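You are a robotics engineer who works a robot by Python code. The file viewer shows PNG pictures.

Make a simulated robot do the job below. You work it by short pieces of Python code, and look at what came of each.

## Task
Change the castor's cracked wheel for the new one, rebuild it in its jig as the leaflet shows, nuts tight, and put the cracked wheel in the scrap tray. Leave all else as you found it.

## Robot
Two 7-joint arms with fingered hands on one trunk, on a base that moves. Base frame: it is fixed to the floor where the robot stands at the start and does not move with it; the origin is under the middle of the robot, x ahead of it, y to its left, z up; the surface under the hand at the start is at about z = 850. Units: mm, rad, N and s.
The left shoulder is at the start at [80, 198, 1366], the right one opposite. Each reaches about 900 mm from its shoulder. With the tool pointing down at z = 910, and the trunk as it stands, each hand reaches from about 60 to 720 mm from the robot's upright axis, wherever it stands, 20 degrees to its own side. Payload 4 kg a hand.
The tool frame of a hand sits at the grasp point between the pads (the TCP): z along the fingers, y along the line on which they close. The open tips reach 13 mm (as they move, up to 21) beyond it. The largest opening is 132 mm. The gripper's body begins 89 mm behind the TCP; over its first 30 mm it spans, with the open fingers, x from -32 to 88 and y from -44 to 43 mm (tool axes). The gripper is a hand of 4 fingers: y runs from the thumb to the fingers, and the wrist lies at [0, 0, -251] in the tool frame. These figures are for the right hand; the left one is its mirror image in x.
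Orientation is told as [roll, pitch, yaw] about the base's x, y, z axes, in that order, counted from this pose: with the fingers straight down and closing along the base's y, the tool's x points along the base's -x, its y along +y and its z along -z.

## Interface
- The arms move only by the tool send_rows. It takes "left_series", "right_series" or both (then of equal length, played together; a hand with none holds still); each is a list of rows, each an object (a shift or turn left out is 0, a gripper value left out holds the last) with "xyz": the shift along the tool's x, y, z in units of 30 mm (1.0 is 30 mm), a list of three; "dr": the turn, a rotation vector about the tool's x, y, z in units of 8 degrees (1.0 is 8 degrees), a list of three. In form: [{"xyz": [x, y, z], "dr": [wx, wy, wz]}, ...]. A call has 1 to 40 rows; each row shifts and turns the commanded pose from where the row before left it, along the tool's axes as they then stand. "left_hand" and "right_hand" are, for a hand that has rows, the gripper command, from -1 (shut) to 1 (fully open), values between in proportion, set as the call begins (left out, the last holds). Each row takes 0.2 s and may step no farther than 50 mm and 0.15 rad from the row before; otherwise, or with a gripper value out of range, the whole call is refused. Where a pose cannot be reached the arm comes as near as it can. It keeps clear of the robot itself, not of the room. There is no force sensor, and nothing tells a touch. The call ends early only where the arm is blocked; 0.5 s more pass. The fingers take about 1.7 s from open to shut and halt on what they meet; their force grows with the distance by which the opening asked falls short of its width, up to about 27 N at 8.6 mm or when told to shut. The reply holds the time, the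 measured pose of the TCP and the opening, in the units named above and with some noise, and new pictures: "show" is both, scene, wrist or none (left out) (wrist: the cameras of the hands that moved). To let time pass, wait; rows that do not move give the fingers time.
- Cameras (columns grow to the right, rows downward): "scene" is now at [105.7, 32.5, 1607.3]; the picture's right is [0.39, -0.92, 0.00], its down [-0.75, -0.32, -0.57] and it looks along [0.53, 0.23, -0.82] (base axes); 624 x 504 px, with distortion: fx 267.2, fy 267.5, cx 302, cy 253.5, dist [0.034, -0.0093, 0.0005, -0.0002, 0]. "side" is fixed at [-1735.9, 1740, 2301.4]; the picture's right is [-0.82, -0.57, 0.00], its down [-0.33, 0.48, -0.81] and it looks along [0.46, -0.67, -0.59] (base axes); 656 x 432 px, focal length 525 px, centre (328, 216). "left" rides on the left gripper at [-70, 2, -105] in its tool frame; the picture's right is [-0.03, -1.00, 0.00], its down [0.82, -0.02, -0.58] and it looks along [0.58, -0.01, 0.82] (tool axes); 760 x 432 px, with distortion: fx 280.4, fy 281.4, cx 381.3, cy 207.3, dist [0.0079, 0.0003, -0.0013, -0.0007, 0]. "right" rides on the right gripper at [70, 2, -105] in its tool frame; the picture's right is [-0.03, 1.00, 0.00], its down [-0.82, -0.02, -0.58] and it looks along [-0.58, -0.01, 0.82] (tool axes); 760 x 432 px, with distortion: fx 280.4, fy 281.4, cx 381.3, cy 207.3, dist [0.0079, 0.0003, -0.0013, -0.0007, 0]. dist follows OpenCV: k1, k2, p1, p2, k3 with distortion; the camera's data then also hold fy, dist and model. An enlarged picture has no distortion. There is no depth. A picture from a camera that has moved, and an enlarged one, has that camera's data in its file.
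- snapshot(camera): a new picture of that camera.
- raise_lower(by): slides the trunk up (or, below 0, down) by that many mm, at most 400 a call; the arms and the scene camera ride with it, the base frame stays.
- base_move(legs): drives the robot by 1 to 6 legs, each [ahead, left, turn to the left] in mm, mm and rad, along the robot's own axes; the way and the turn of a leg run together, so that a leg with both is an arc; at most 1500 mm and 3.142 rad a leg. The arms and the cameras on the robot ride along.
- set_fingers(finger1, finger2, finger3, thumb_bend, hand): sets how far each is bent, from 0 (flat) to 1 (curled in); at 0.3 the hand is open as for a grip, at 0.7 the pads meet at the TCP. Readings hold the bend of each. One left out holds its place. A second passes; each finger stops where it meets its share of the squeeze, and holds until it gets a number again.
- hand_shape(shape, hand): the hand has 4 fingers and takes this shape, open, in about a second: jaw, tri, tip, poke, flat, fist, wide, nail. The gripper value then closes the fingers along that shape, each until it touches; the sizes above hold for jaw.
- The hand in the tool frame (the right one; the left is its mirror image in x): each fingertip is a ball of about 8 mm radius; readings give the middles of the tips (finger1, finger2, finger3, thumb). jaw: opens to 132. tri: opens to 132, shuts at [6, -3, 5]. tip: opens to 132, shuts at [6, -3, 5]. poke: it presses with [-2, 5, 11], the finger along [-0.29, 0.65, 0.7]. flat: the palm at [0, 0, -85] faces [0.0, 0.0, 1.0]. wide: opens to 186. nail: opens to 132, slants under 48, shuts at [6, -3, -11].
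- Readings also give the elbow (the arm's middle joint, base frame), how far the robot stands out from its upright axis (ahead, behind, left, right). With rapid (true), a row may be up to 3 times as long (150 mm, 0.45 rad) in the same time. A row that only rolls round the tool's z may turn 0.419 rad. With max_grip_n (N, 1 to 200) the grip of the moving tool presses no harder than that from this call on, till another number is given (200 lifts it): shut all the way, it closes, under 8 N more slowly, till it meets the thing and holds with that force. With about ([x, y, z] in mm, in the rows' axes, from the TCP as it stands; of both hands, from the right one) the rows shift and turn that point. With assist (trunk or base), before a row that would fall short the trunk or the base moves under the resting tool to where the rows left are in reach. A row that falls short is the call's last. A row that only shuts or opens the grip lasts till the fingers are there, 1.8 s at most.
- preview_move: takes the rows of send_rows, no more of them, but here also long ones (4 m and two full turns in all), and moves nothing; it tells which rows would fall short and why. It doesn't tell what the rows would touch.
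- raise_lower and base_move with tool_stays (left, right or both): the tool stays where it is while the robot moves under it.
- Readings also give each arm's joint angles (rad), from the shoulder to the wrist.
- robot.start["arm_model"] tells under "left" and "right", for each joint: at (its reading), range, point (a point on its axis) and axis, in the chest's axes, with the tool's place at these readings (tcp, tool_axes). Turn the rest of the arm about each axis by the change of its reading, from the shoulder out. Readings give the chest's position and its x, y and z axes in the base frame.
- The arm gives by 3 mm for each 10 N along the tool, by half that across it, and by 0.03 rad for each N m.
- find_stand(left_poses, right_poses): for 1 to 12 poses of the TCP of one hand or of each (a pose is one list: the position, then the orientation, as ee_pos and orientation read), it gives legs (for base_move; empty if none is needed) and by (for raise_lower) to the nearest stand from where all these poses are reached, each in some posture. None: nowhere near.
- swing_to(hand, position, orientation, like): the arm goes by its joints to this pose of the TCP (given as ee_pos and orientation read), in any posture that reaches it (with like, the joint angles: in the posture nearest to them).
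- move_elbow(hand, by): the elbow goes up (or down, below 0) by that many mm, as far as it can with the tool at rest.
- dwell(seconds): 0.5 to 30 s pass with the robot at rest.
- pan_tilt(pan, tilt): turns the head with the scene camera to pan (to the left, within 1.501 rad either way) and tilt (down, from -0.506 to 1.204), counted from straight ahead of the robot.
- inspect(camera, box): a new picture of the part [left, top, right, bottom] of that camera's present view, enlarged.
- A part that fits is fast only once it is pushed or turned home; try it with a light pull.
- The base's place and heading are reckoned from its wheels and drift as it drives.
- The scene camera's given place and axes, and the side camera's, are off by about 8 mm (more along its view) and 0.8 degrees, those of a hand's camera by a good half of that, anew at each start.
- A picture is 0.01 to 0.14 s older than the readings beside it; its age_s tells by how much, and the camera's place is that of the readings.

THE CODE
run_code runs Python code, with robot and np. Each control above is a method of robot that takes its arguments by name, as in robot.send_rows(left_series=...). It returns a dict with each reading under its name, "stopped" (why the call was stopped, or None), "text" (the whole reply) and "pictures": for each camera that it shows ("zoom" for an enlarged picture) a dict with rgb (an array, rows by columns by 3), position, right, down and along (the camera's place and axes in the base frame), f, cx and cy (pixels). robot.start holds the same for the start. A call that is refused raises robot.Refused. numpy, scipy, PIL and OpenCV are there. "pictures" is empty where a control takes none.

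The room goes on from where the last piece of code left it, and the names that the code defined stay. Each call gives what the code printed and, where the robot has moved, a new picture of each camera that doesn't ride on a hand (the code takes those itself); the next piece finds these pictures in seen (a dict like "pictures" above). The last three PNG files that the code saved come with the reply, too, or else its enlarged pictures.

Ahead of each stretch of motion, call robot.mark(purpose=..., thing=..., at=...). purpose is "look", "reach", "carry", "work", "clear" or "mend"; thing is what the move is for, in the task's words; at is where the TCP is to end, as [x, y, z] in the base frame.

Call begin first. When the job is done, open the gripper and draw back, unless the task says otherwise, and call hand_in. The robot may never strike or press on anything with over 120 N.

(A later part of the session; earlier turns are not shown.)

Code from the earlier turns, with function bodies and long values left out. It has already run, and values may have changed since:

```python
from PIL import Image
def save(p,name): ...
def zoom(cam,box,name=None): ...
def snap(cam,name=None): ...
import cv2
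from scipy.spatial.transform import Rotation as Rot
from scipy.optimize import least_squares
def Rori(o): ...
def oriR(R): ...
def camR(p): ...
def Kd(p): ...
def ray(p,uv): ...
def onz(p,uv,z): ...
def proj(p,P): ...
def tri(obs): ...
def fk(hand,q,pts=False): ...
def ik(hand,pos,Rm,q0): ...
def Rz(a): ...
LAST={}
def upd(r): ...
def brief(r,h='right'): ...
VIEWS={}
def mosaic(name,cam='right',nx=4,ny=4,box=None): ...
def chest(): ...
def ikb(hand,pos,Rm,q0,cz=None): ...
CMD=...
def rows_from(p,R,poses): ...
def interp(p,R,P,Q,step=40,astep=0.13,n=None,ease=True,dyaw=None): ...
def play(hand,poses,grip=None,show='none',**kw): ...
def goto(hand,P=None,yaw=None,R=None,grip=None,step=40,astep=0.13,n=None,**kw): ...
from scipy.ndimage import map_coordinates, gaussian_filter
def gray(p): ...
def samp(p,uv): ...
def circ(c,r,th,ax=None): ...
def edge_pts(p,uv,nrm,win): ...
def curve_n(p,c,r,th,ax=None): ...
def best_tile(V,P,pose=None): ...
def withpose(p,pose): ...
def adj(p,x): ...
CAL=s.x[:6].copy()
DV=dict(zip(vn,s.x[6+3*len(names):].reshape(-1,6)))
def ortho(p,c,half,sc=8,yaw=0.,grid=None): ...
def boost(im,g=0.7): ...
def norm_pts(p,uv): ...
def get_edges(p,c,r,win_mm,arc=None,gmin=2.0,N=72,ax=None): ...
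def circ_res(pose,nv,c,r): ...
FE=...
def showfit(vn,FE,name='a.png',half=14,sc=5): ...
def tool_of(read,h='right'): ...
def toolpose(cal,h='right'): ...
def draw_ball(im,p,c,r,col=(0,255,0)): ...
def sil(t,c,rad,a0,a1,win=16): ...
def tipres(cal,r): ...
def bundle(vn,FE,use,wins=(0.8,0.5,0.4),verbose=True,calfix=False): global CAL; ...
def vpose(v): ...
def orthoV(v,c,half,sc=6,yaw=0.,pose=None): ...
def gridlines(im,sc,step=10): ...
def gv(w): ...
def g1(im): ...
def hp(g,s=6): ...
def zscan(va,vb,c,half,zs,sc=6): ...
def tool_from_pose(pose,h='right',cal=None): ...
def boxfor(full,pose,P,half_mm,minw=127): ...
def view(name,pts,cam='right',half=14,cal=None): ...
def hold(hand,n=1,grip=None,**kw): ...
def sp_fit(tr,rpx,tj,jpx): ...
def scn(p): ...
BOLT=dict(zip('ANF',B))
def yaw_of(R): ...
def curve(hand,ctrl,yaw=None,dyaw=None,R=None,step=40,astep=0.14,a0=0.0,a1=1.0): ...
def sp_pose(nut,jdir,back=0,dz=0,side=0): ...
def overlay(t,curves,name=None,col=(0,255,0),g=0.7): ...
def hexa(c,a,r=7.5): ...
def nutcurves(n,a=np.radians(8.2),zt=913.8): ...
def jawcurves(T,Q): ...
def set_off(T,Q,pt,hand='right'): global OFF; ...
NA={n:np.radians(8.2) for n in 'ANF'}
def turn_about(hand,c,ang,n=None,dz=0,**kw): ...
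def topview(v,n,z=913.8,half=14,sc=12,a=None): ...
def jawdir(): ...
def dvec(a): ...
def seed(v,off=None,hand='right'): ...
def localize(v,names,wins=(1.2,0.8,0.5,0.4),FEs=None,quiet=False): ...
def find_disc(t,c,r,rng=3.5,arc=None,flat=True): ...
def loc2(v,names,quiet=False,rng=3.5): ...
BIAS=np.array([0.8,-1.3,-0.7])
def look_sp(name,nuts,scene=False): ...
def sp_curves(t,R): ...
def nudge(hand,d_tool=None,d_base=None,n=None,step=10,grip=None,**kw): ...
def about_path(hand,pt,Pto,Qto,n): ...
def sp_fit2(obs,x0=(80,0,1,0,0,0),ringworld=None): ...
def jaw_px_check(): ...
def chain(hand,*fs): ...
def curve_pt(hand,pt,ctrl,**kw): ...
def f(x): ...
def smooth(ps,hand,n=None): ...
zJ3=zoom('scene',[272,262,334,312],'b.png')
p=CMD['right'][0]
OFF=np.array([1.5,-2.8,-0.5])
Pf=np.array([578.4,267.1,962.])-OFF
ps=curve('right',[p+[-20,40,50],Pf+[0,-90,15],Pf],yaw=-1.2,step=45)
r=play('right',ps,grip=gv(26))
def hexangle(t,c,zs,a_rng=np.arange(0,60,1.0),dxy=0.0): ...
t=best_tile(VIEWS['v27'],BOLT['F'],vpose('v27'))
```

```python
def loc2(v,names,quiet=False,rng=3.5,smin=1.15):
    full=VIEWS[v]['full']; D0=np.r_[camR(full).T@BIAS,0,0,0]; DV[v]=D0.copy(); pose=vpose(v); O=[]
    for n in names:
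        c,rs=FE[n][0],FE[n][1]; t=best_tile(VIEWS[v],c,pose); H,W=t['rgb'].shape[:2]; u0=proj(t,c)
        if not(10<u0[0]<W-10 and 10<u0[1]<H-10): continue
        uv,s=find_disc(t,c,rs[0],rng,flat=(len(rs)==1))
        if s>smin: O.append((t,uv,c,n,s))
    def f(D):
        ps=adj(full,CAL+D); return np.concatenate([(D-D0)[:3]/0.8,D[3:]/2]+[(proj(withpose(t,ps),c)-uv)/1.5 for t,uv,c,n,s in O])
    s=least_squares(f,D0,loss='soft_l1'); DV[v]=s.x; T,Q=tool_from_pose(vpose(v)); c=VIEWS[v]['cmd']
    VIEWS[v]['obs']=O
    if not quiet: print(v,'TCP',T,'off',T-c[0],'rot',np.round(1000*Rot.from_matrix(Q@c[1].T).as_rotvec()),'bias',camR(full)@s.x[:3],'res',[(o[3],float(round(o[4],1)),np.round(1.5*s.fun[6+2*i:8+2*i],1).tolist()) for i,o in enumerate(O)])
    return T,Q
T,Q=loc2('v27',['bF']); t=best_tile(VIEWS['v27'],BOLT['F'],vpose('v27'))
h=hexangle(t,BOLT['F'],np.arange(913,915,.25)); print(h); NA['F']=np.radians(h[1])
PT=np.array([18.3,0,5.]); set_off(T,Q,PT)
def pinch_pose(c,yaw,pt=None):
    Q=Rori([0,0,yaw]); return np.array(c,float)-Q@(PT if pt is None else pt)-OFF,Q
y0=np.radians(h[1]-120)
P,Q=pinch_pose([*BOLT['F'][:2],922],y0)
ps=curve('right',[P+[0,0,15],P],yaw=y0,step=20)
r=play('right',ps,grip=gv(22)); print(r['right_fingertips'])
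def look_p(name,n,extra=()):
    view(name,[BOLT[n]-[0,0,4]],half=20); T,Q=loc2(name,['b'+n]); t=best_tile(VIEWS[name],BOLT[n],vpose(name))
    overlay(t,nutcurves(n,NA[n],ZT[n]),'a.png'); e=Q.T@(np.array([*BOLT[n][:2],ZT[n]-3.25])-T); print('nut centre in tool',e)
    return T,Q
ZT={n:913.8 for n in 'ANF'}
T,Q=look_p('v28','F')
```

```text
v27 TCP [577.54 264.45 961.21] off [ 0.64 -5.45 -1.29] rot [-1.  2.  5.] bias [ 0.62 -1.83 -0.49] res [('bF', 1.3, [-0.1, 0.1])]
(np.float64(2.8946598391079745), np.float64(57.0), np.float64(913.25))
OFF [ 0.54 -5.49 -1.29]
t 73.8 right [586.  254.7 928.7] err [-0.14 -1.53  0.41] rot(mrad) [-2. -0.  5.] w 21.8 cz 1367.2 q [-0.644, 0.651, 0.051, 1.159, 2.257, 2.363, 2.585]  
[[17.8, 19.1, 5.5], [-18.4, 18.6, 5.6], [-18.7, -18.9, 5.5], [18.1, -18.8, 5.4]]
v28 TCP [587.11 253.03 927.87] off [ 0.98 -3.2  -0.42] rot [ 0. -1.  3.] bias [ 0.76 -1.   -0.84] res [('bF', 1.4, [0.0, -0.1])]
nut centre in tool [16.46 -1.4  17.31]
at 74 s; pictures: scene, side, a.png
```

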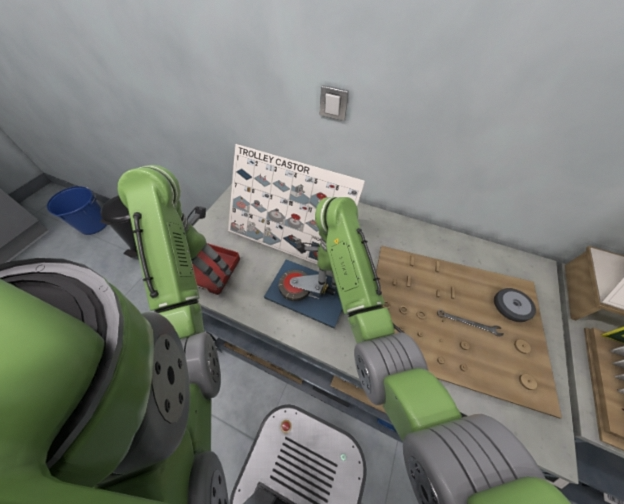

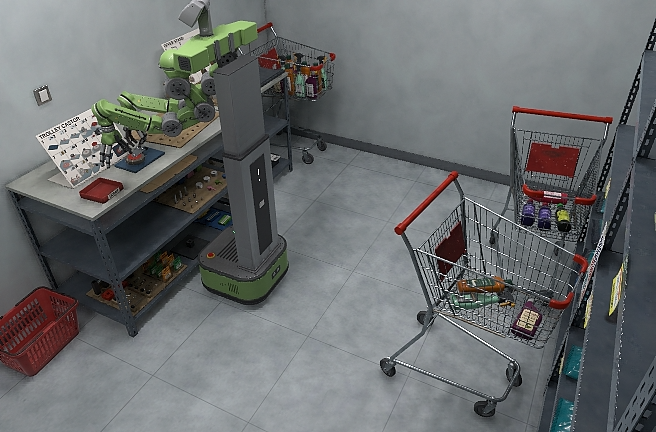

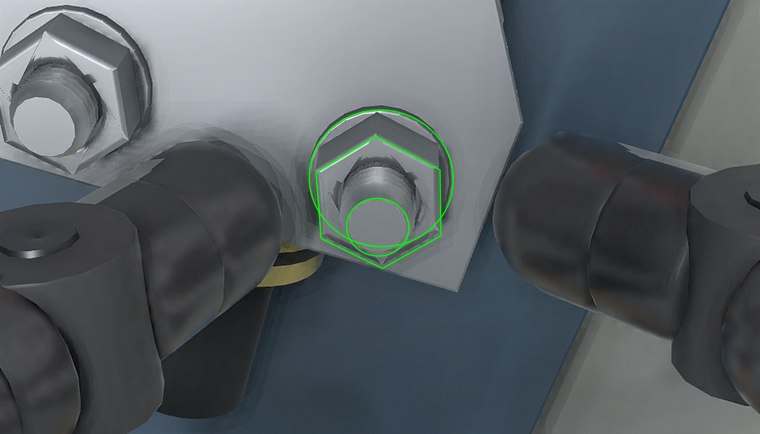

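```python
zf=zoom('right',[390,110,620,241],'a.png')
qf=withpose(zf,toolpose(CAL))
def onx(p,uv,x):
    o,v=ray(p,uv); return (o+v*((x-o[0])/v[:,0])[:,None])[0]
q0_=withpose(VIEWS['v28']['full'],toolpose(CAL))
im=boost(zf['rgb'],0.5).copy()
for y in range(0,80,10):
    cv2.polylines(im,[(proj(qf,np.array([[18,y,20],[18,y,-50.]]))*16).astype(np.int32)],False,(0,255,0),1,cv2.LINE_AA,4)
for z in range(-50,21,10):
    cv2.polylines(im,[(proj(qf,np.array([[18,0,z],[18,70.,z]]))*16).astype(np.int32)],False,(255,0,0) if z==0 else (0,255,0),1,cv2.LINE_AA,4)
Image.fromarray(im).save('a.png')
zoom('side',[125,128,175,165],'b.png'); zoom('scene',[295,245,360,300],'c.png');
```

```text
at 74 s; pictures: a.png, b.png, c.png
```

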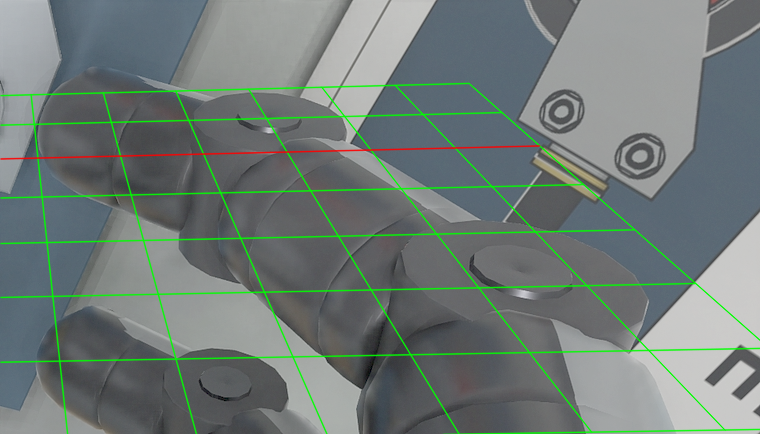

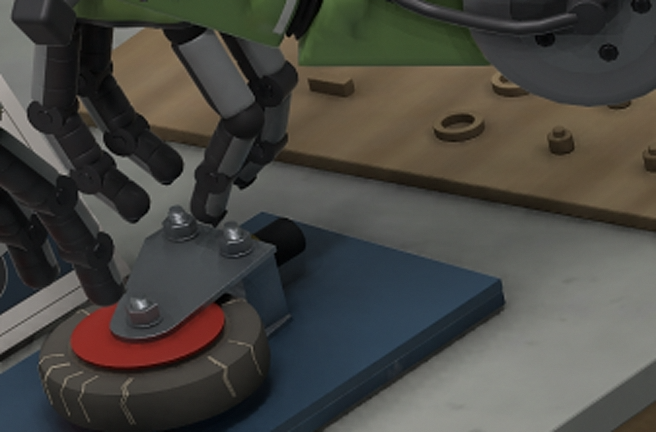

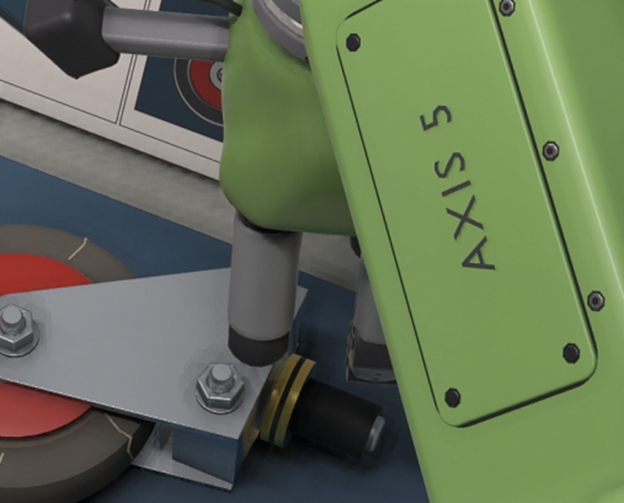

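```python
s=least_squares(lambda X:np.r_[proj(qf,X)-[269,118],proj(qf,X-[36,0,0])-[225,382]],[28,38,-12]); print('distal hub',s.x,s.fun)
print('middle hub',onx(qf,(521,268),s.x[0]+1))
rows=[{'xyz':[0,0,0],'dr':[0,0,-2.5]}]*6
try: print(robot.preview_move(right_series=rows,about=[18.3,0,5])['text'])
except Exception as e: print('ERR',e)
import inspect as I
try: print(I.signature(robot.send_rows),I.signature(robot.preview_move))
except Exception as e: print(e)
```

```text
distal hub [ 27.14  33.79 -10.81] [-0.24 -0.04  0.29  0.05]
middle hub [ 28.14  45.1  -42.41]
every row is in reach
right fingertips at the last pose, as now bent (base frame): [[561.0, 282.0, 923.0], [581.0, 313.0, 924.0], [613.0, 292.0, 924.0], [593.0, 262.0, 923.0]]
(**given) (**given)
at 74 s; pictures: scene, side
```

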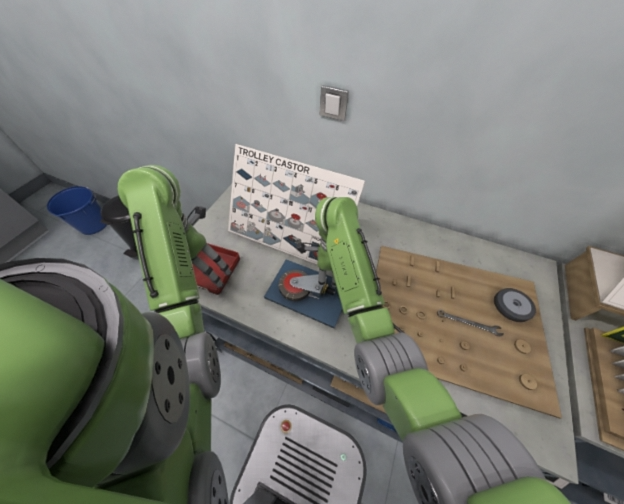

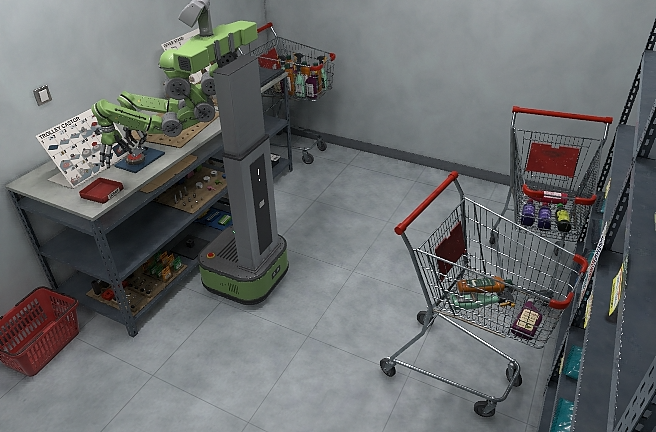

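```python
set_off(T,Q,PT)
robot.mark(purpose='work',thing='unscrew the far nut',at=pinch_pose([*BOLT['F'][:2],914.6],y0)[0].tolist())
P,Q=pinch_pose([*BOLT['F'][:2],914.4],y0)
r=goto('right',P,R=Q,n=2)
r=hold('right',1,grip=-1,max_grip_n=10); print(r['right_fingertips'])
T,Q=look_p('v29','F'); snap('right','b.png');
```

```text
OFF [ 0.94 -3.22 -0.42]
t 74.5 right [585.7 252.4 920.9] err [-0.04 -1.56  1.08] rot(mrad) [-1. -0.  5.] w 22.1 cz 1367.2 q [-0.642, 0.646, 0.038, 1.159, 2.279, 2.332, 2.604]  
t 75.4 right [585.8 251.9 920.9] err [ 0.06 -2.06  1.08] rot(mrad) [-1. -0.  5.] w 10.2 cz 1366.6 q [-0.641, 0.646, 0.038, 1.159, 2.279, 2.332, 2.604]  
[[17.8, 15.9, 4.6], [-17.6, 10.1, 4.8], [-18.8, -8.7, 6.5], [18.3, -14.3, 5.1]]
v29 TCP [586.82 250.3  919.62] off [ 1.08 -3.66 -0.2 ] rot [-0. -1.  4.] bias [ 0.73 -1.33 -0.7 ] res [('bF', 1.5, [-0.0, 0.0])]
nut centre in tool [18.76  0.14  9.06]
at 76 s; pictures: scene, side, a.png, b.png
```

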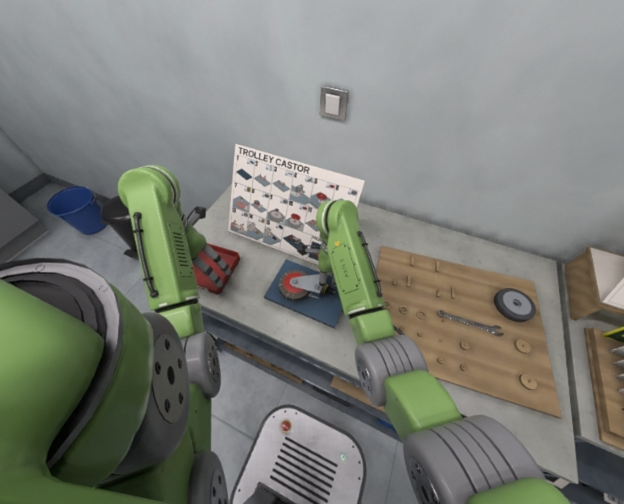

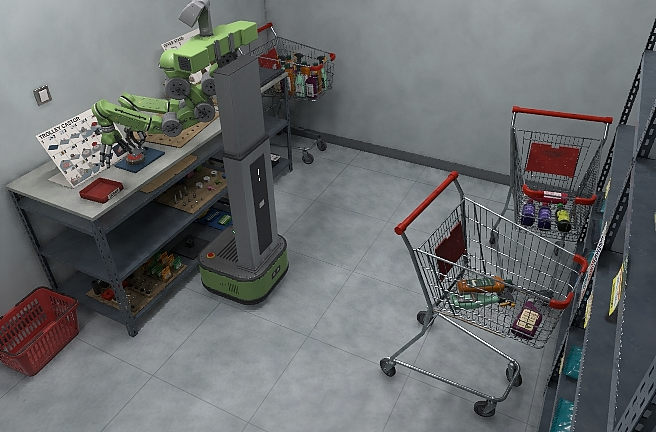

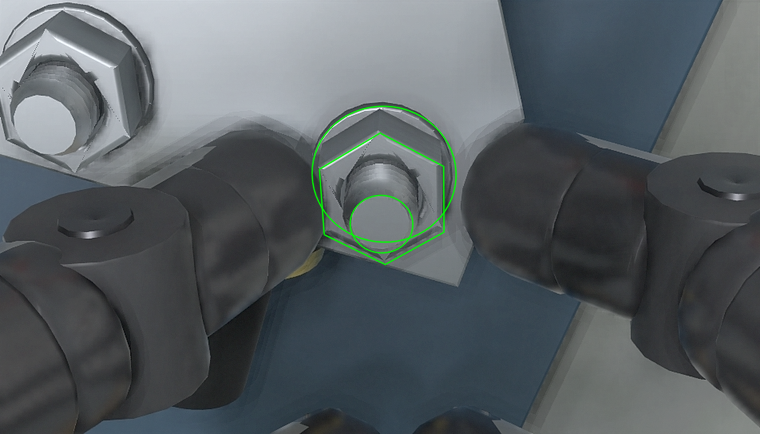

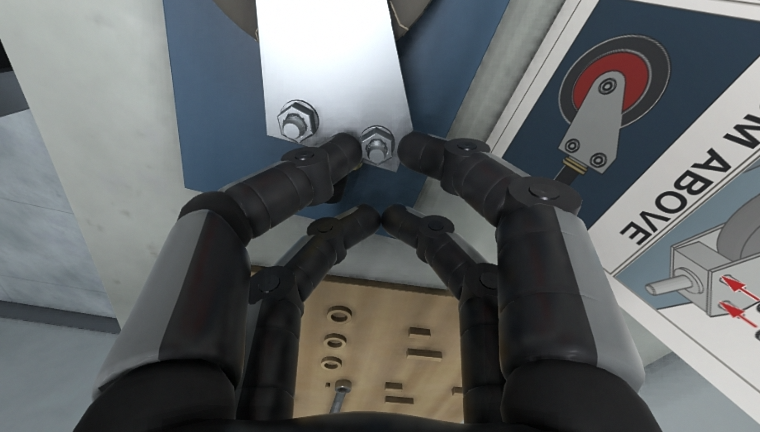

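```python
r=upd(robot.dwell(seconds=0.5)); print(r['right_fingertips'],r['right_bend'],r['right_grip_width'])
z=zoom('right',[320,110,447,182]); Image.fromarray(boost(z['rgb'],0.6)).save('a.png')
q=withpose(z,toolpose(CAL)); im=boost(z['rgb'],0.6).copy()
for c in r['right_fingertips']: draw_ball(im,q,c,8.4)
Image.fromarray(im).save('a.png')
zoom('side',[130,135,165,161],'b.png');
```

```text
[[18.2, 10.5, 3.4], [-18.5, 4.1, 2.8], [-18.2, -4.6, 3.2], [17.5, -10.8, 4.4]] [0.69, 0.72, 0.72, 0.67] 9.6
at 76 s; pictures: scene, side, a.png, b.png
```

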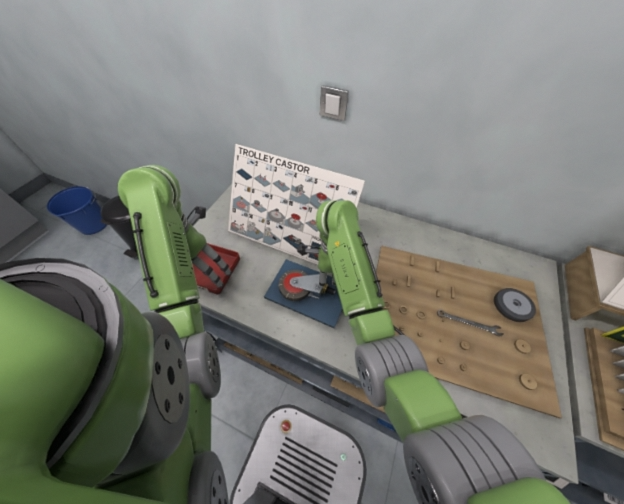

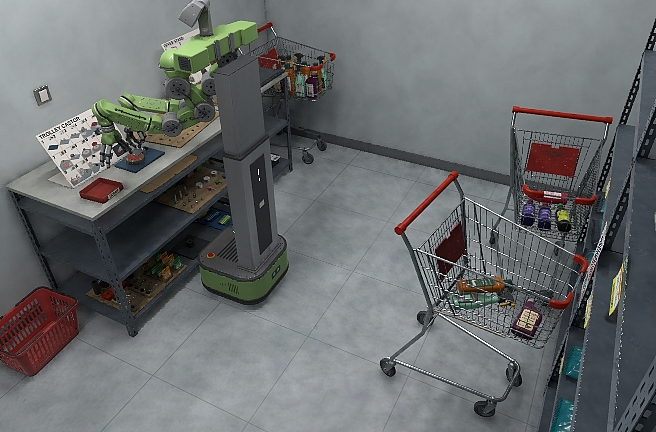

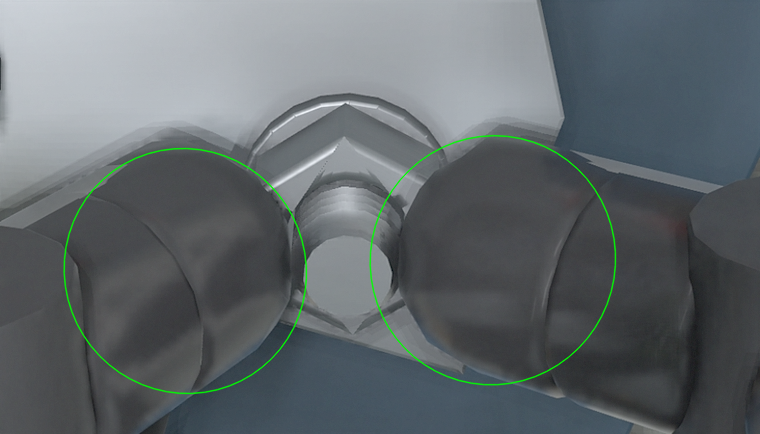

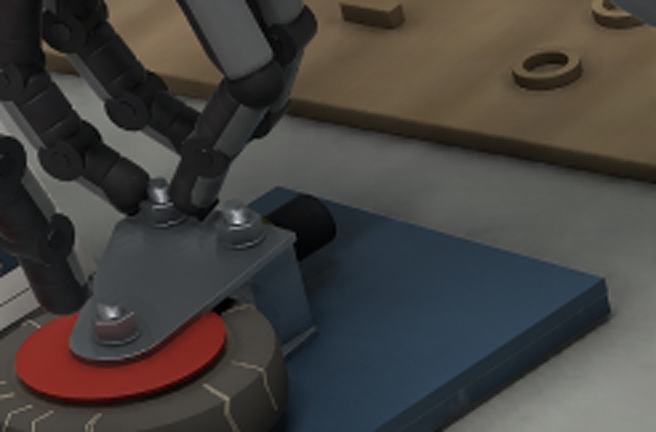

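```python
def spin(hand,ang,pt=None,grip=None,pause=0,up=0.,down=0.,rate=0.33,post=0,**kw):
    """roll about the vertical tool line through pt; ang>0 is anticlockwise from above"""
    pt=PT if pt is None else pt; n=int(np.ceil(abs(ang)/rate)); w=np.r_[0.5,np.ones(n-1),0.5] if n>=2 else np.ones(1); w=w/w.sum()
    rows=[{'xyz':[0,0,0],'dr':[0,0,0]} for _ in range(pause)]
    if up: rows.append({'xyz':[0,0,-up/30],'dr':[0,0,0]})
    rows+=[{'xyz':[0,0,0],'dr':[0,0,float(-ang*a/np.radians(8))]} for a in w]
    if down: rows.append({'xyz':[0,0,down/30],'dr':[0,0,0]})
    rows+=[{'xyz':[0,0,0],'dr':[0,0,0]} for _ in range(post)]
    a={hand+'_series':rows}
    if grip is not None: a[hand+'_hand']=float(grip)
    r=upd(robot.send_rows(about=[float(x) for x in pt],**a,**kw))
    p,R=CMD[hand]; R2=R@Rz(-ang); CMD[hand]=[p+R@pt-R2@pt+R[:,2]*(down-up),R2]
    e=np.array(r[hand+'_ee_pos'])-CMD[hand][0]; er=Rot.from_matrix(Rori(r[hand+'_orientation'])@R2.T).as_rotvec()
    odd=[l for l in r['text'].split('\n') if ':' not in l or 'row' in l or 'block' in l]
    print('t %.1f yaw %.0f'%(r['time_s'],np.degrees(yaw_of(R2))),'err',e,'rot',np.round(er*1000),'w',r[hand+'_grip_width'],'j7',r[hand+'_joint angles'][6],'tips',r[hand+'_fingertips'][0],r[hand+'_fingertips'][3],r['stopped'] or '',odd or '')
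    if r['stopped']: print(r['text'])
    return r
r=spin('right',np.radians(190),rate=0.25)
T,Q=look_p('v30','F')
```

```text
Traceback (most recent call last):
  File "code81", line 19, in <module>
    r=spin('right',np.radians(190),rate=0.25)
  File "code81", line 12, in spin
    r=upd(robot.send_rows(about=[float(x) for x in pt],**a,**kw))
          ~~~~~~~~~~~~~~~^^^^^^^^^^^^^^^^^^^^^^^^^^^^^^^^^^^^^^^
Refused: row 2 steps farther than a row can; nothing moved
at 76 s; pictures: scene, side
```

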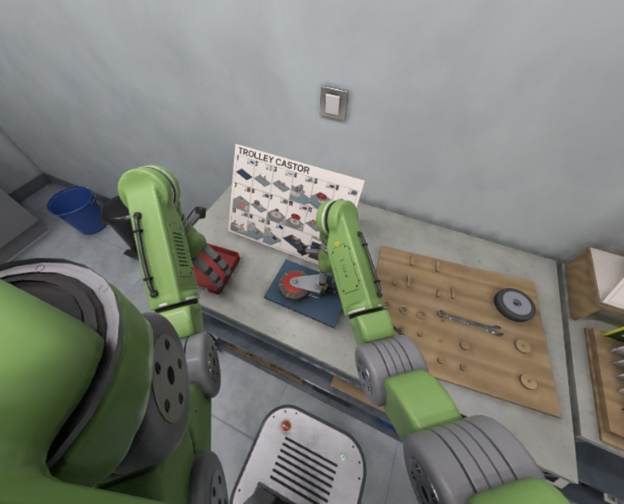

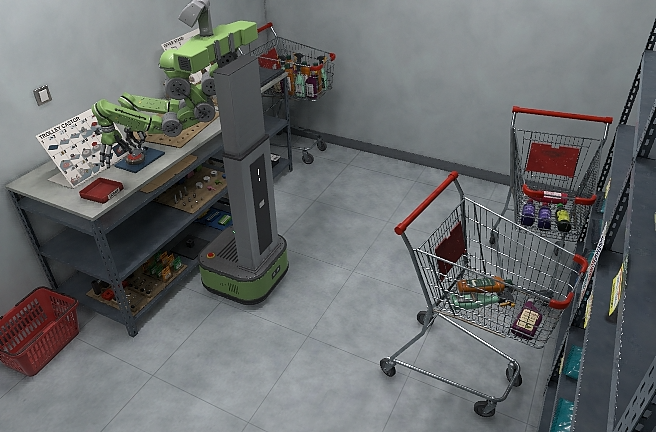

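```python
def spin_poses(hand,ang,pt=None,rate=0.148,zprof=None,shift=None):
    pt=PT if pt is None else pt; p,R=CMD[hand]; c=p+R@pt
    n=int(np.ceil(abs(ang)/rate)); w=np.r_[0.5,np.ones(n-1),0.5] if n>=2 else np.ones(1); s=np.cumsum(w)/w.sum(); out=[]
    for a in s:
        R2=Rz(ang*a)@R; out.append((c-R2@pt+[0,0,zprof(a) if zprof else 0]+(0 if shift is None else np.array(shift)*a),R2))
    return out
r=play('right',spin_poses('right',np.radians(190),zprof=lambda a:0.6*a)); print(r['right_fingertips'])
T,Q=look_p('v30','F')
```

```text
t 81.3 right [567.4 283.8 922.9] err [ 0.98 -1.08  2.48] rot(mrad) [-0. -3.  2.] w 4.7 cz 1366.7 q [-0.705, 0.579, 0.298, 0.909, 2.342, 2.231, -0.578]  
[[17.8, 9.1, 3.0], [-17.7, 3.7, 4.8], [-17.9, -4.2, 3.8], [19.3, -8.3, 2.6]]
v30 TCP [568.56 282.38 922.9 ] off [ 2.14 -2.5   2.48] rot [-1. -5. -0.] bias [ 0.8 -1.3 -0.7] res []
nut centre in tool [18.1   1.43 12.43]
at 81 s; pictures: scene, side, a.png
```

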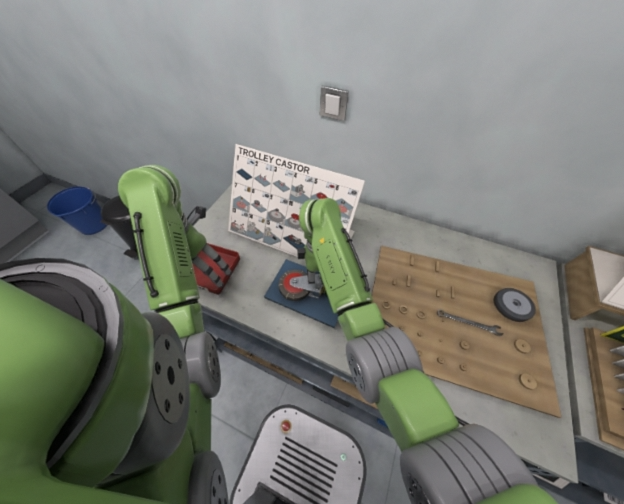

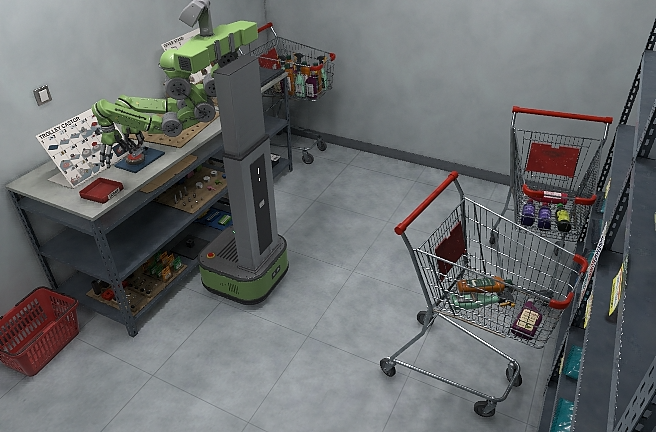

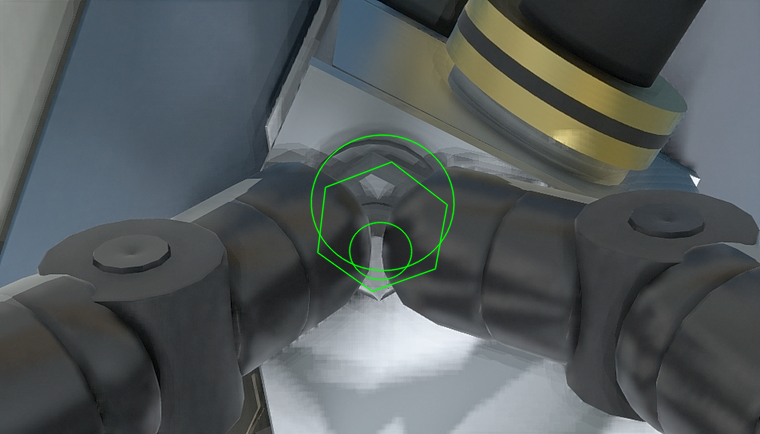

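```python
def still(hand,n): return [(CMD[hand][0].copy(),CMD[hand][1].copy()) for _ in range(n)]
def hump(h,end=0.): return lambda a:h*min(1,a/0.08,(1-a)/0.12)+end*a
ps=still('right',2)+spin_poses('right',-np.radians(180),rate=0.3,zprof=hump(6))
r=play('right',ps,grip=gv(21),rapid=True); print(r['right_fingertips'])
def nutstate(name,n,zr=None,show=True):
    view(name,[BOLT[n]-[0,0,2]],half=16); T,Q=loc2(name,['b'+n]); t=best_tile(VIEWS[name],BOLT[n],vpose(name))
    h=hexangle(t,BOLT[n],np.arange(ZT[n]-1.5,ZT[n]+2.5,.15) if zr is None else zr)
    NA[n]=np.radians(h[1]); ZT[n]=h[2]+0.4
    if show: overlay(t,nutcurves(n,NA[n],ZT[n]),'a.png')
    e=Q.T@(np.array([*BOLT[n][:2],ZT[n]-3.25])-T); print('hex score %.1f angle %.0f top %.2f'%(h[0],h[1],ZT[n]),'nut centre in tool',e)
    return T,Q
T,Q=nutstate('v31','F')
t=best_tile(VIEWS['v28'],BOLT['F'],vpose('v28')); print('before',hexangle(t,BOLT['F'],np.arange(912,916,.15)))
```

```text
t 85.4 right [589.1 253.4 920.9] err [ 0.65 -2.25  0.48] rot(mrad) [-3.  0.  0.] w 20.7 cz 1367.7 q [-0.639, 0.644, 0.077, 1.107, 2.292, 2.313, 2.442]  
[[17.5, 18.1, 5.3], [-18.0, 18.0, 5.1], [-17.9, -19.5, 5.6], [18.6, -18.3, 4.7]]
v31 TCP [589.93 250.61 919.13] off [ 1.48 -5.04 -1.3 ] rot [-6.  2.  3.] bias [ 0.8 -1.3 -0.7] res []
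hex score 2.3 angle 9 top 914.20 nut centre in tool [20.11  0.76  8.11]
before (np.float64(3.4887566240380594), np.float64(57.0), np.float64(913.1999999999998))
at 85 s; pictures: scene, side, a.png
```

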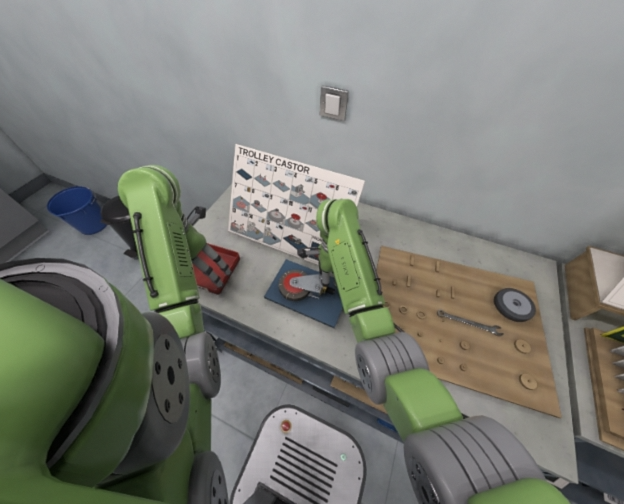

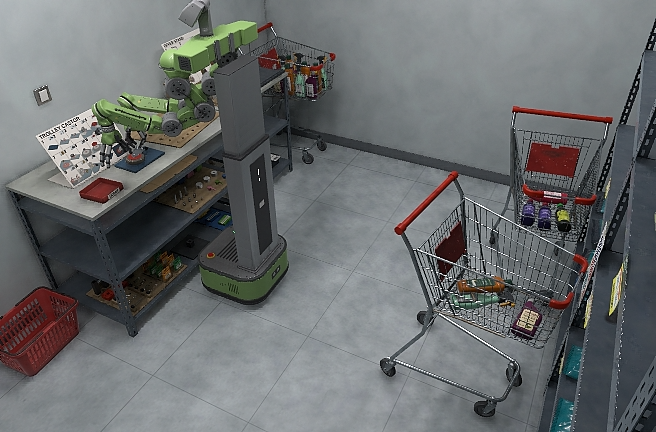

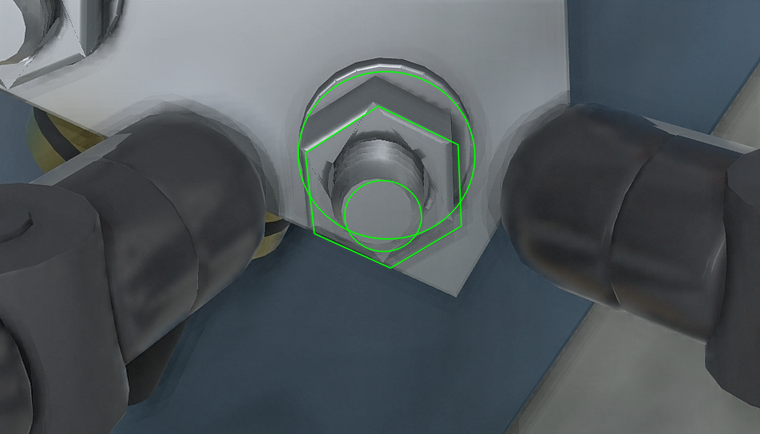

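```python
def stroke(sign,ang=np.pi,dz=0.65,back_dz=0.,lift=6,force=10,open_w=21,ret=True,pre=4):
    r=play('right',still('right',pre)+spin_poses('right',sign*ang,rate=0.3,zprof=lambda a:dz*a),grip=-1,max_grip_n=force,rapid=True)
    tips=r['right_fingertips']; print('    pinch',tips[0],tips[3])
    if ret and not r['stopped']:
        r=play('right',still('right',2)+spin_poses('right',-sign*ang,rate=0.36,zprof=hump(lift,back_dz)),grip=gv(open_w),rapid=True)
    return r
nudge_=None
for i in range(4):
    r=stroke(+1,dz=0.65,back_dz=-0.65)
    if r['stopped']: break
T,Q=nutstate('v32','F',zr=np.arange(914,921,.15))
zoom('scene',[295,255,345,295],'b.png');
```

```text
t 89.2 right [566.1 285.5 924.6] err [-0.32  0.62  3.53] rot(mrad) [ 0. -9.  2.] w 3.1 cz 1365.7 q [-0.71, 0.567, 0.323, 0.901, 2.335, 2.236, -0.581]  
    pinch [17.4, 9.7, 3.5] [19.1, -3.5, 2.3]
t 92.7 right [588.8 253.8 921. ] err [ 0.35 -1.85  0.58] rot(mrad) [-1.  1.  0.] w 21.3 cz 1364.7 q [-0.639, 0.639, 0.086, 1.11, 2.286, 2.321, 2.44]  
t 96.6 right [566.1 285.6 921.7] err [-0.32  0.72  0.63] rot(mrad) [-1. -1.  0.] w 5.5 cz 1364.7 q [-0.709, 0.555, 0.353, 0.869, 2.349, 2.22, -0.572]  
    pinch [17.5, 13.0, 3.8] [19.2, -11.1, 5.3]
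t 100.3 right [588.6 253.3 920.6] err [ 0.15 -2.35  0.18] rot(mrad) [ 1.  1. -3.] w 21.3 cz 1364.7 q [-0.639, 0.628, 0.105, 1.101, 2.29, 2.316, 2.445]  
t 104.2 right [566.5 286.6 921.7] err [0.08 1.72 0.63] rot(mrad) [-2.  5.  3.] w 2.0 cz 1363.1 q [-0.709, 0.557, 0.372, 0.841, 2.36, 2.211, -0.567]  
    pinch [17.9, 9.1, 4.5] [18.3, -6.6, 3.1]
t 107.9 right [590.  255.9 920.4] err [ 1.55  0.25 -0.02] rot(mrad) [ 1.  1. -3.] w 21.4 cz 1364.5 q [-0.637, 0.632, 0.113, 1.082, 2.299, 2.306, 2.449]  
t 112.0 right [568.2 284.  920. ] err [ 1.78 -0.88 -1.07] rot(mrad) [ 1.  3. -1.] w 8.7 cz 1361.6 q [-0.703, 0.56, 0.361, 0.85, 2.356, 2.217, -0.574]  
    pinch [17.9, 11.5, 3.3] [19.0, -12.0, 4.8]
t 115.7 right [589.1 255.4 921.2] err [ 0.65 -0.25  0.78] rot(mrad) [-1.  2. -2.] w 21.1 cz 1361.7 q [-0.639, 0.634, 0.112, 1.089, 2.286, 2.321, 2.44]  
v32 TCP [591.08 252.59 919.6 ] off [ 2.63 -3.06 -0.82] rot [-2.  1. -3.] bias [ 0.7  -2.13 -0.35] res [('bF', 1.6, [-0.1, 0.2])]
hex score 2.7 angle 7 top 917.10 nut centre in tool [19.2  -1.49  5.74]
at 116 s; pictures: scene, side, a.png, b.png
```

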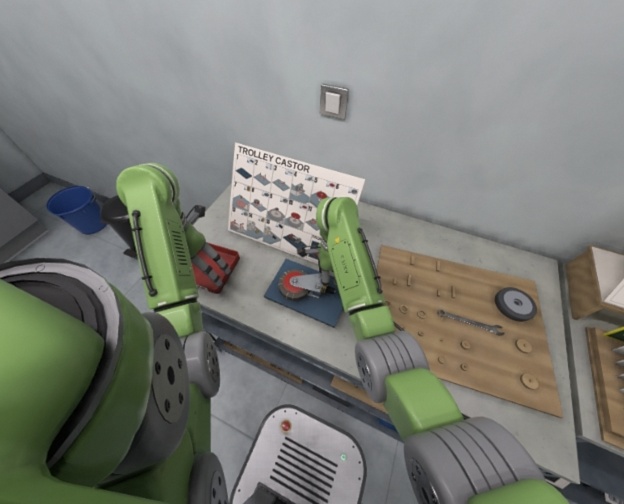

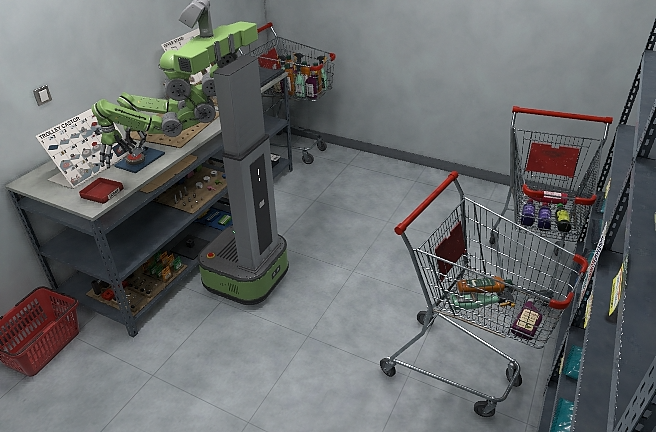

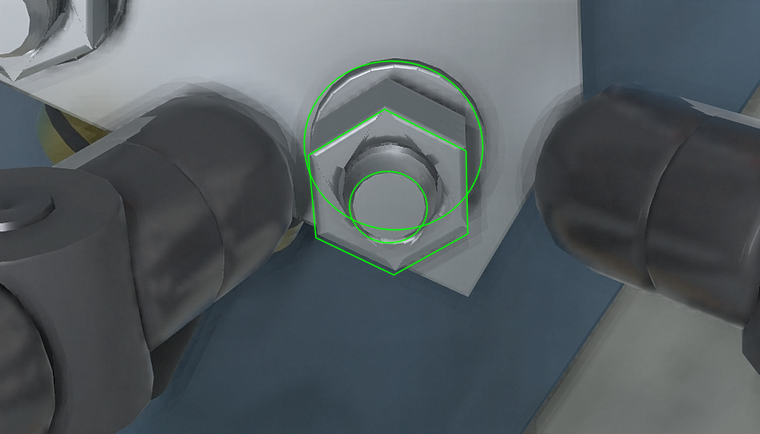

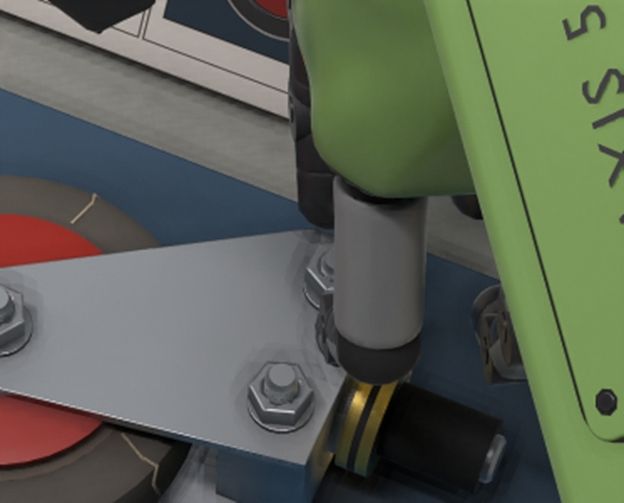

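```python
def stroke(sign,ang=np.pi,dz=0.63,back_dz=0.,lift=6,force=10,open_w=21,ret=True,pre=4,shift=None,quiet=False):
    p,R=CMD['right']; p0=p+(0 if shift is None else np.array(shift,float))
    ps=chain('right',lambda:[(p0.copy(),R.copy())]*pre,lambda:spin_poses('right',sign*ang,rate=0.3,zprof=lambda a:dz*a))
    r=play('right',ps,grip=-1,max_grip_n=force,rapid=True)
    tips=r['right_fingertips']; print('    pinch',tips[0],tips[3])
    if ret and not r['stopped']:
        r=play('right',still('right',2)+spin_poses('right',-sign*ang,rate=0.36,zprof=hump(lift,back_dz)),grip=gv(open_w),rapid=True)
    return r
def pinchz(): return (CMD['right'][0]+CMD['right'][1]@PT)[2]+OFF[2]
OFF=np.array([1.9,-3.1,-0.5])
for i in range(7):
    top=917.0+0.63*i; want=max(914.4,top+0.63-3.25-0.4)
    r=stroke(+1,back_dz=want-pinchz()-0.63,shift=[-1,-0.1,0] if i==0 else None,lift=max(1,920.5-want))
    if r['stopped']: break
T,Q=nutstate('v33','F',zr=np.arange(918,924,.15))
```

```text
t 119.4 right [568.6 284.6 921.2] err [ 3.18 -0.18  0.15] rot(mrad) [ 2. -5.  0.] w 5.8 cz 1362.0 q [-0.707, 0.538, 0.393, 0.848, 2.353, 2.213, -0.569]  
    pinch [19.1, 11.6, 4.0] [19.1, -10.7, 5.3]
t 123.0 right [587.7 256.5 920.3] err [0.25 0.95 0.4 ] rot(mrad) [-0. -3. -4.] w 20.2 cz 1362.9 q [-0.642, 0.627, 0.122, 1.089, 2.286, 2.32, 2.447]  
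t 126.8 right [566.4 286.5 921.8] err [0.98 1.72 1.27] rot(mrad) [ 2.  4. -6.] w 8.7 cz 1360.2 q [-0.705, 0.56, 0.347, 0.876, 2.349, 2.232, -0.574]  
    pinch [17.9, 10.6, 3.5] [18.6, -11.4, 3.8]
t 130.5 right [589.5 255.1 921.1] err [ 2.05 -0.45  0.99] rot(mrad) [ 1.  4. -9.] w 21.5 cz 1360.2 q [-0.639, 0.637, 0.101, 1.107, 2.278, 2.337, 2.436]  
t 134.8 right [567.4 285.1 922.2] err [1.98 0.32 1.46] rot(mrad) [ 6.  1. -1.] w 8.4 cz 1360.2 q [-0.703, 0.55, 0.377, 0.857, 2.354, 2.222, -0.572]  
    pinch [18.0, 11.4, 5.4] [18.8, -12.8, 4.1]
t 138.4 right [589.9 256.2 923. ] err [2.45 0.65 2.26] rot(mrad) [-2. -0. -6.] w 21.0 cz 1360.2 q [-0.641, 0.635, 0.117, 1.091, 2.274, 2.335, 2.436]  
t 142.6 right [568.  285.9 922.4] err [2.58 1.12 1.03] rot(mrad) [-2.  3. -6.] w 8.0 cz 1360.2 q [-0.705, 0.574, 0.325, 0.895, 2.334, 2.251, -0.585]  
    pinch [17.3, 10.9, 5.2] [19.5, -13.4, 4.8]
t 146.2 right [589.8 256.8 923.4] err [2.35 1.25 2.03] rot(mrad) [-3.  2. -6.] w 20.2 cz 1360.2 q [-0.641, 0.649, 0.087, 1.11, 2.271, 2.342, 2.431]  
t 150.5 right [566.7 287.  924.1] err [1.28 2.22 2.1 ] rot(mrad) [ 0.  3. -4.] w 9.0 cz 1360.2 q [-0.705, 0.565, 0.36, 0.86, 2.346, 2.234, -0.579]  
    pinch [17.6, 12.0, 5.2] [17.8, -12.2, 4.2]
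t 154.3 right [591.7 256.8 922.9] err [4.25 1.25 0.9 ] rot(mrad) [ -3.   0. -10.] w 20.6 cz 1360.2 q [-0.639, 0.648, 0.105, 1.089, 2.274, 2.337, 2.435]  
t 158.8 right [569.3 285.5 925.9] err [3.88 0.72 3.27] rot(mrad) [ 2. -1. -8.] w 9.3 cz 1360.2 q [-0.705, 0.581, 0.311, 0.909, 2.328, 2.258, -0.588]  
    pinch [18.4, 9.1, 4.7] [17.8, -15.3, 3.8]
t 162.4 right [591.  257.1 926.1] err [3.55 1.55 3.47] rot(mrad) [ -4.   1. -13.] w 20.8 cz 1360.2 q [-0.641, 0.658, 0.08, 1.112, 2.265, 2.351, 2.429]  
t 166.7 right [566.6 289.4 927.9] err [1.18 4.62 4.64] rot(mrad) [ 4.  0. -1.] w 4.0 cz 1361.3 q [-0.707, 0.565, 0.36, 0.871, 2.337, 2.25, -0.588]  
    pinch [17.4, 1.9, 3.1] [18.0, -8.4, 3.1]
t 170.0 right [590.2 257.8 926.5] err [2.75 2.25 3.24] rot(mrad) [-4. -0. -9.] w 20.0 cz 1361.7 q [-0.642, 0.646, 0.108, 1.1, 2.262, 2.354, 2.426]  
v33 TCP [591.53 254.03 926.12] off [ 4.08 -1.52  2.86] rot [ -6.   0. -10.] bias [ 0.52 -1.97 -0.48] res [('bF', 1.9, [-0.1, 0.1])]
hex score 2.8 angle 49 top 920.35 nut centre in tool [18.32 -2.83  8.96]
at 170 s; pictures: scene, side, a.png
```

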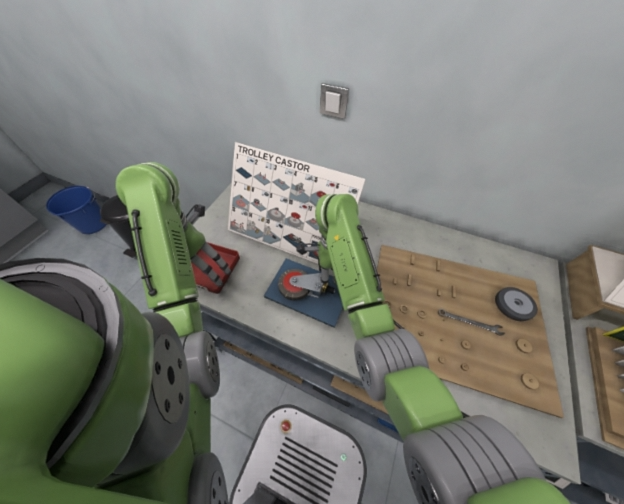

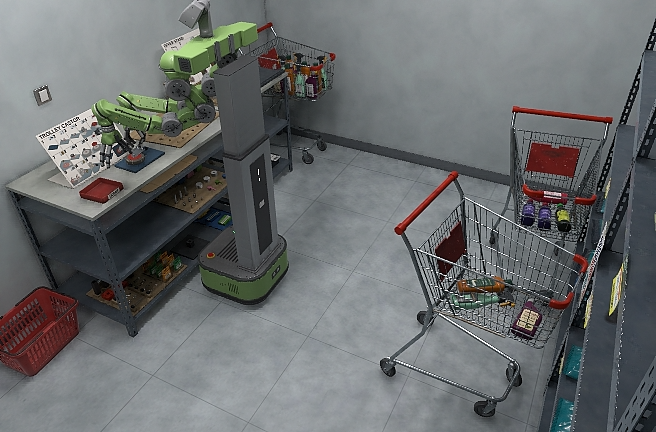

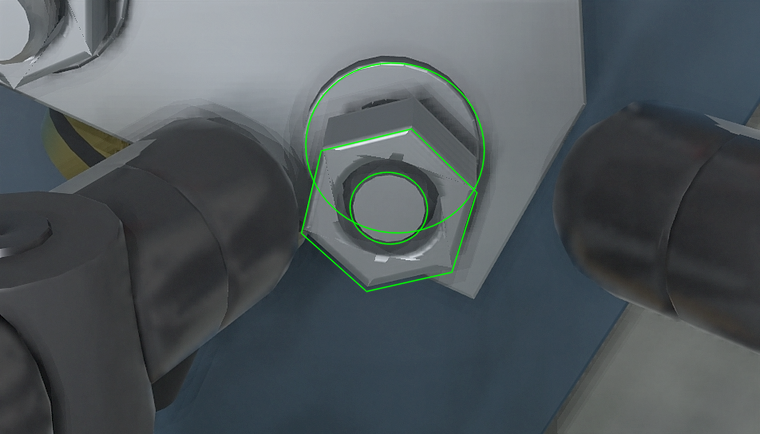

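```python
def sync(T,Q,hand='right'):
    global OFF
    CMD[hand]=[T.copy(),Q.copy()]; OFF=np.zeros(3)
def play(hand,poses,grip=None,show='none',quiet=False,**kw):
    r=None
    for i in range(0,len(poses),40):
        ch=poses[i:i+40]
        a={hand+'_series':rows_from(*CMD[hand],ch)}
        if grip is not None and i==0: a[hand+'_hand']=float(grip)
        r=upd(robot.send_rows(**a,**kw))
        CMD[hand]=[ch[-1][0].copy(),ch[-1][1].copy()]
        e=read_pose(hand)[0]-CMD[hand][0]-(OFF if hand=='right' else 0); er=Rot.from_matrix(Rori(r[hand+'_orientation'])@CMD[hand][1].T).as_rotvec()
        odd=[l for l in r['text'].split('\n') if ':' not in l or 'row' in l or 'block' in l]
        if not quiet or odd or r['stopped']: print('t %.1f'%r['time_s'],hand[0],read_pose(hand)[0].round(1),'err',e.round(1),'rot',np.round(er*1000),'w',r[hand+'_grip_width'],'j7',r[hand+'_joint angles'][6],r['stopped'] or '',odd or '')
        if r['stopped']: print(r['text']); break
    return r
RB={'right':np.array([1.5,-2.8,-0.7]),'left':np.zeros(3)}
def read_pose(hand): return np.array(LAST[hand+'_ee_pos'])+RB[hand],Rori(LAST[hand+'_orientation'])
ds=[]
for v in VIEWS:
    if 'obs' in VIEWS[v] and len(VIEWS[v]['obs'])>0 and v not in('v23',): ds.append(tool_from_pose(vpose(v))[0]-np.array(VIEWS[v]['read']['right_ee_pos']))
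print(np.mean(ds,0),np.std(ds,0)); RB['right']=np.mean(ds,0)
def aligned(n,pref,tol=12):
    """yaw near pref with the pinch across the flats"""
    d=(NA[n]-pref+np.pi/6)%(np.pi/3)-np.pi/6
    return pref+np.clip(d,-np.radians(tol),np.radians(tol))
VC=[100]
def nv():
    VC[0]+=1; return 'w%d'%VC[0]
def go_stroke(n,sign,ystart,ang=np.pi,force=10,zc=None,extra=0.,pre=4):
    z=max(914.4,ZT[n]-3.25-0.4) if zc is None else zc
    P,Q=pinch_pose([*BOLT[n][:2],z],aligned(n,ystart))
    ps=chain('right',lambda:interp(*CMD['right'],P,Q,n=2),lambda:still('right',pre-2),lambda:spin_poses('right',sign*ang,rate=0.3,zprof=lambda a:sign*1.25*ang/2/np.pi*a+extra*max(0,a-0.7)/0.3))
    r=play('right',ps,grip=-1,max_grip_n=force,rapid=True,quiet=True); tips=r['right_fingertips']
    ZT[n]+=sign*1.25*ang/2/np.pi; NA[n]+=sign*ang
    print('  stroke t %.0f'%r['time_s'],'pinch',tips[0],tips[3],'err',(read_pose('right')[0]-CMD['right'][0]).round(1))
    return r
def go_back(n,sign,ystart,ang=np.pi,open_w=21):
    z=max(914.4,ZT[n]-3.25-0.4); p,R=CMD['right']; c=p+R@PT
    ps=still('right',2)+spin_poses('right',-sign*ang,rate=0.36,zprof=hump(max(0.,920.5-z) if n!='A' else 1.,z-c[2]))
    return play('right',ps,grip=gv(open_w),rapid=True,quiet=True)
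sync(T,Q)
YF=np.radians(-53)
for i in range(2):
    go_stroke('F',+1,YF); go_back('F',+1,YF); T,Q=nutstate(nv(),'F'); sync(T,Q)
```

```text
[ 1.58 -2.28 -0.4 ] [0.91 1.07 0.8 ]
  stroke t 174 pinch [17.6, 10.7, 5.1] [17.6, -12.8, 4.3] err [2.  2.1 0.4]
w101 TCP [587.24 249.12 921.99] off [ 1.14 -1.34 -0.34] rot [ 6. -1.  0.] bias [ 0.12 -1.62 -0.67] res [('bF', 1.8, [-0.2, 0.0])]
hex score 2.2 angle 53 top 919.87 nut centre in tool [19.97 -0.48  5.46]
  stroke t 181 pinch [17.8, 11.1, 5.0] [18.4, -12.6, 4.9] err [-0.9  2.   1.3]
w102 TCP [586.89 252.26 922.47] off [0.79 1.8  0.62] rot [-0.  5. -2.] bias [ 0.43 -2.19 -0.31] res [('bF', 2.1, [-0.2, 0.2])]
hex score 2.5 angle 41 top 920.00 nut centre in tool [16.99 -1.48  5.75]
at 185 s; pictures: scene, side, a.png
```

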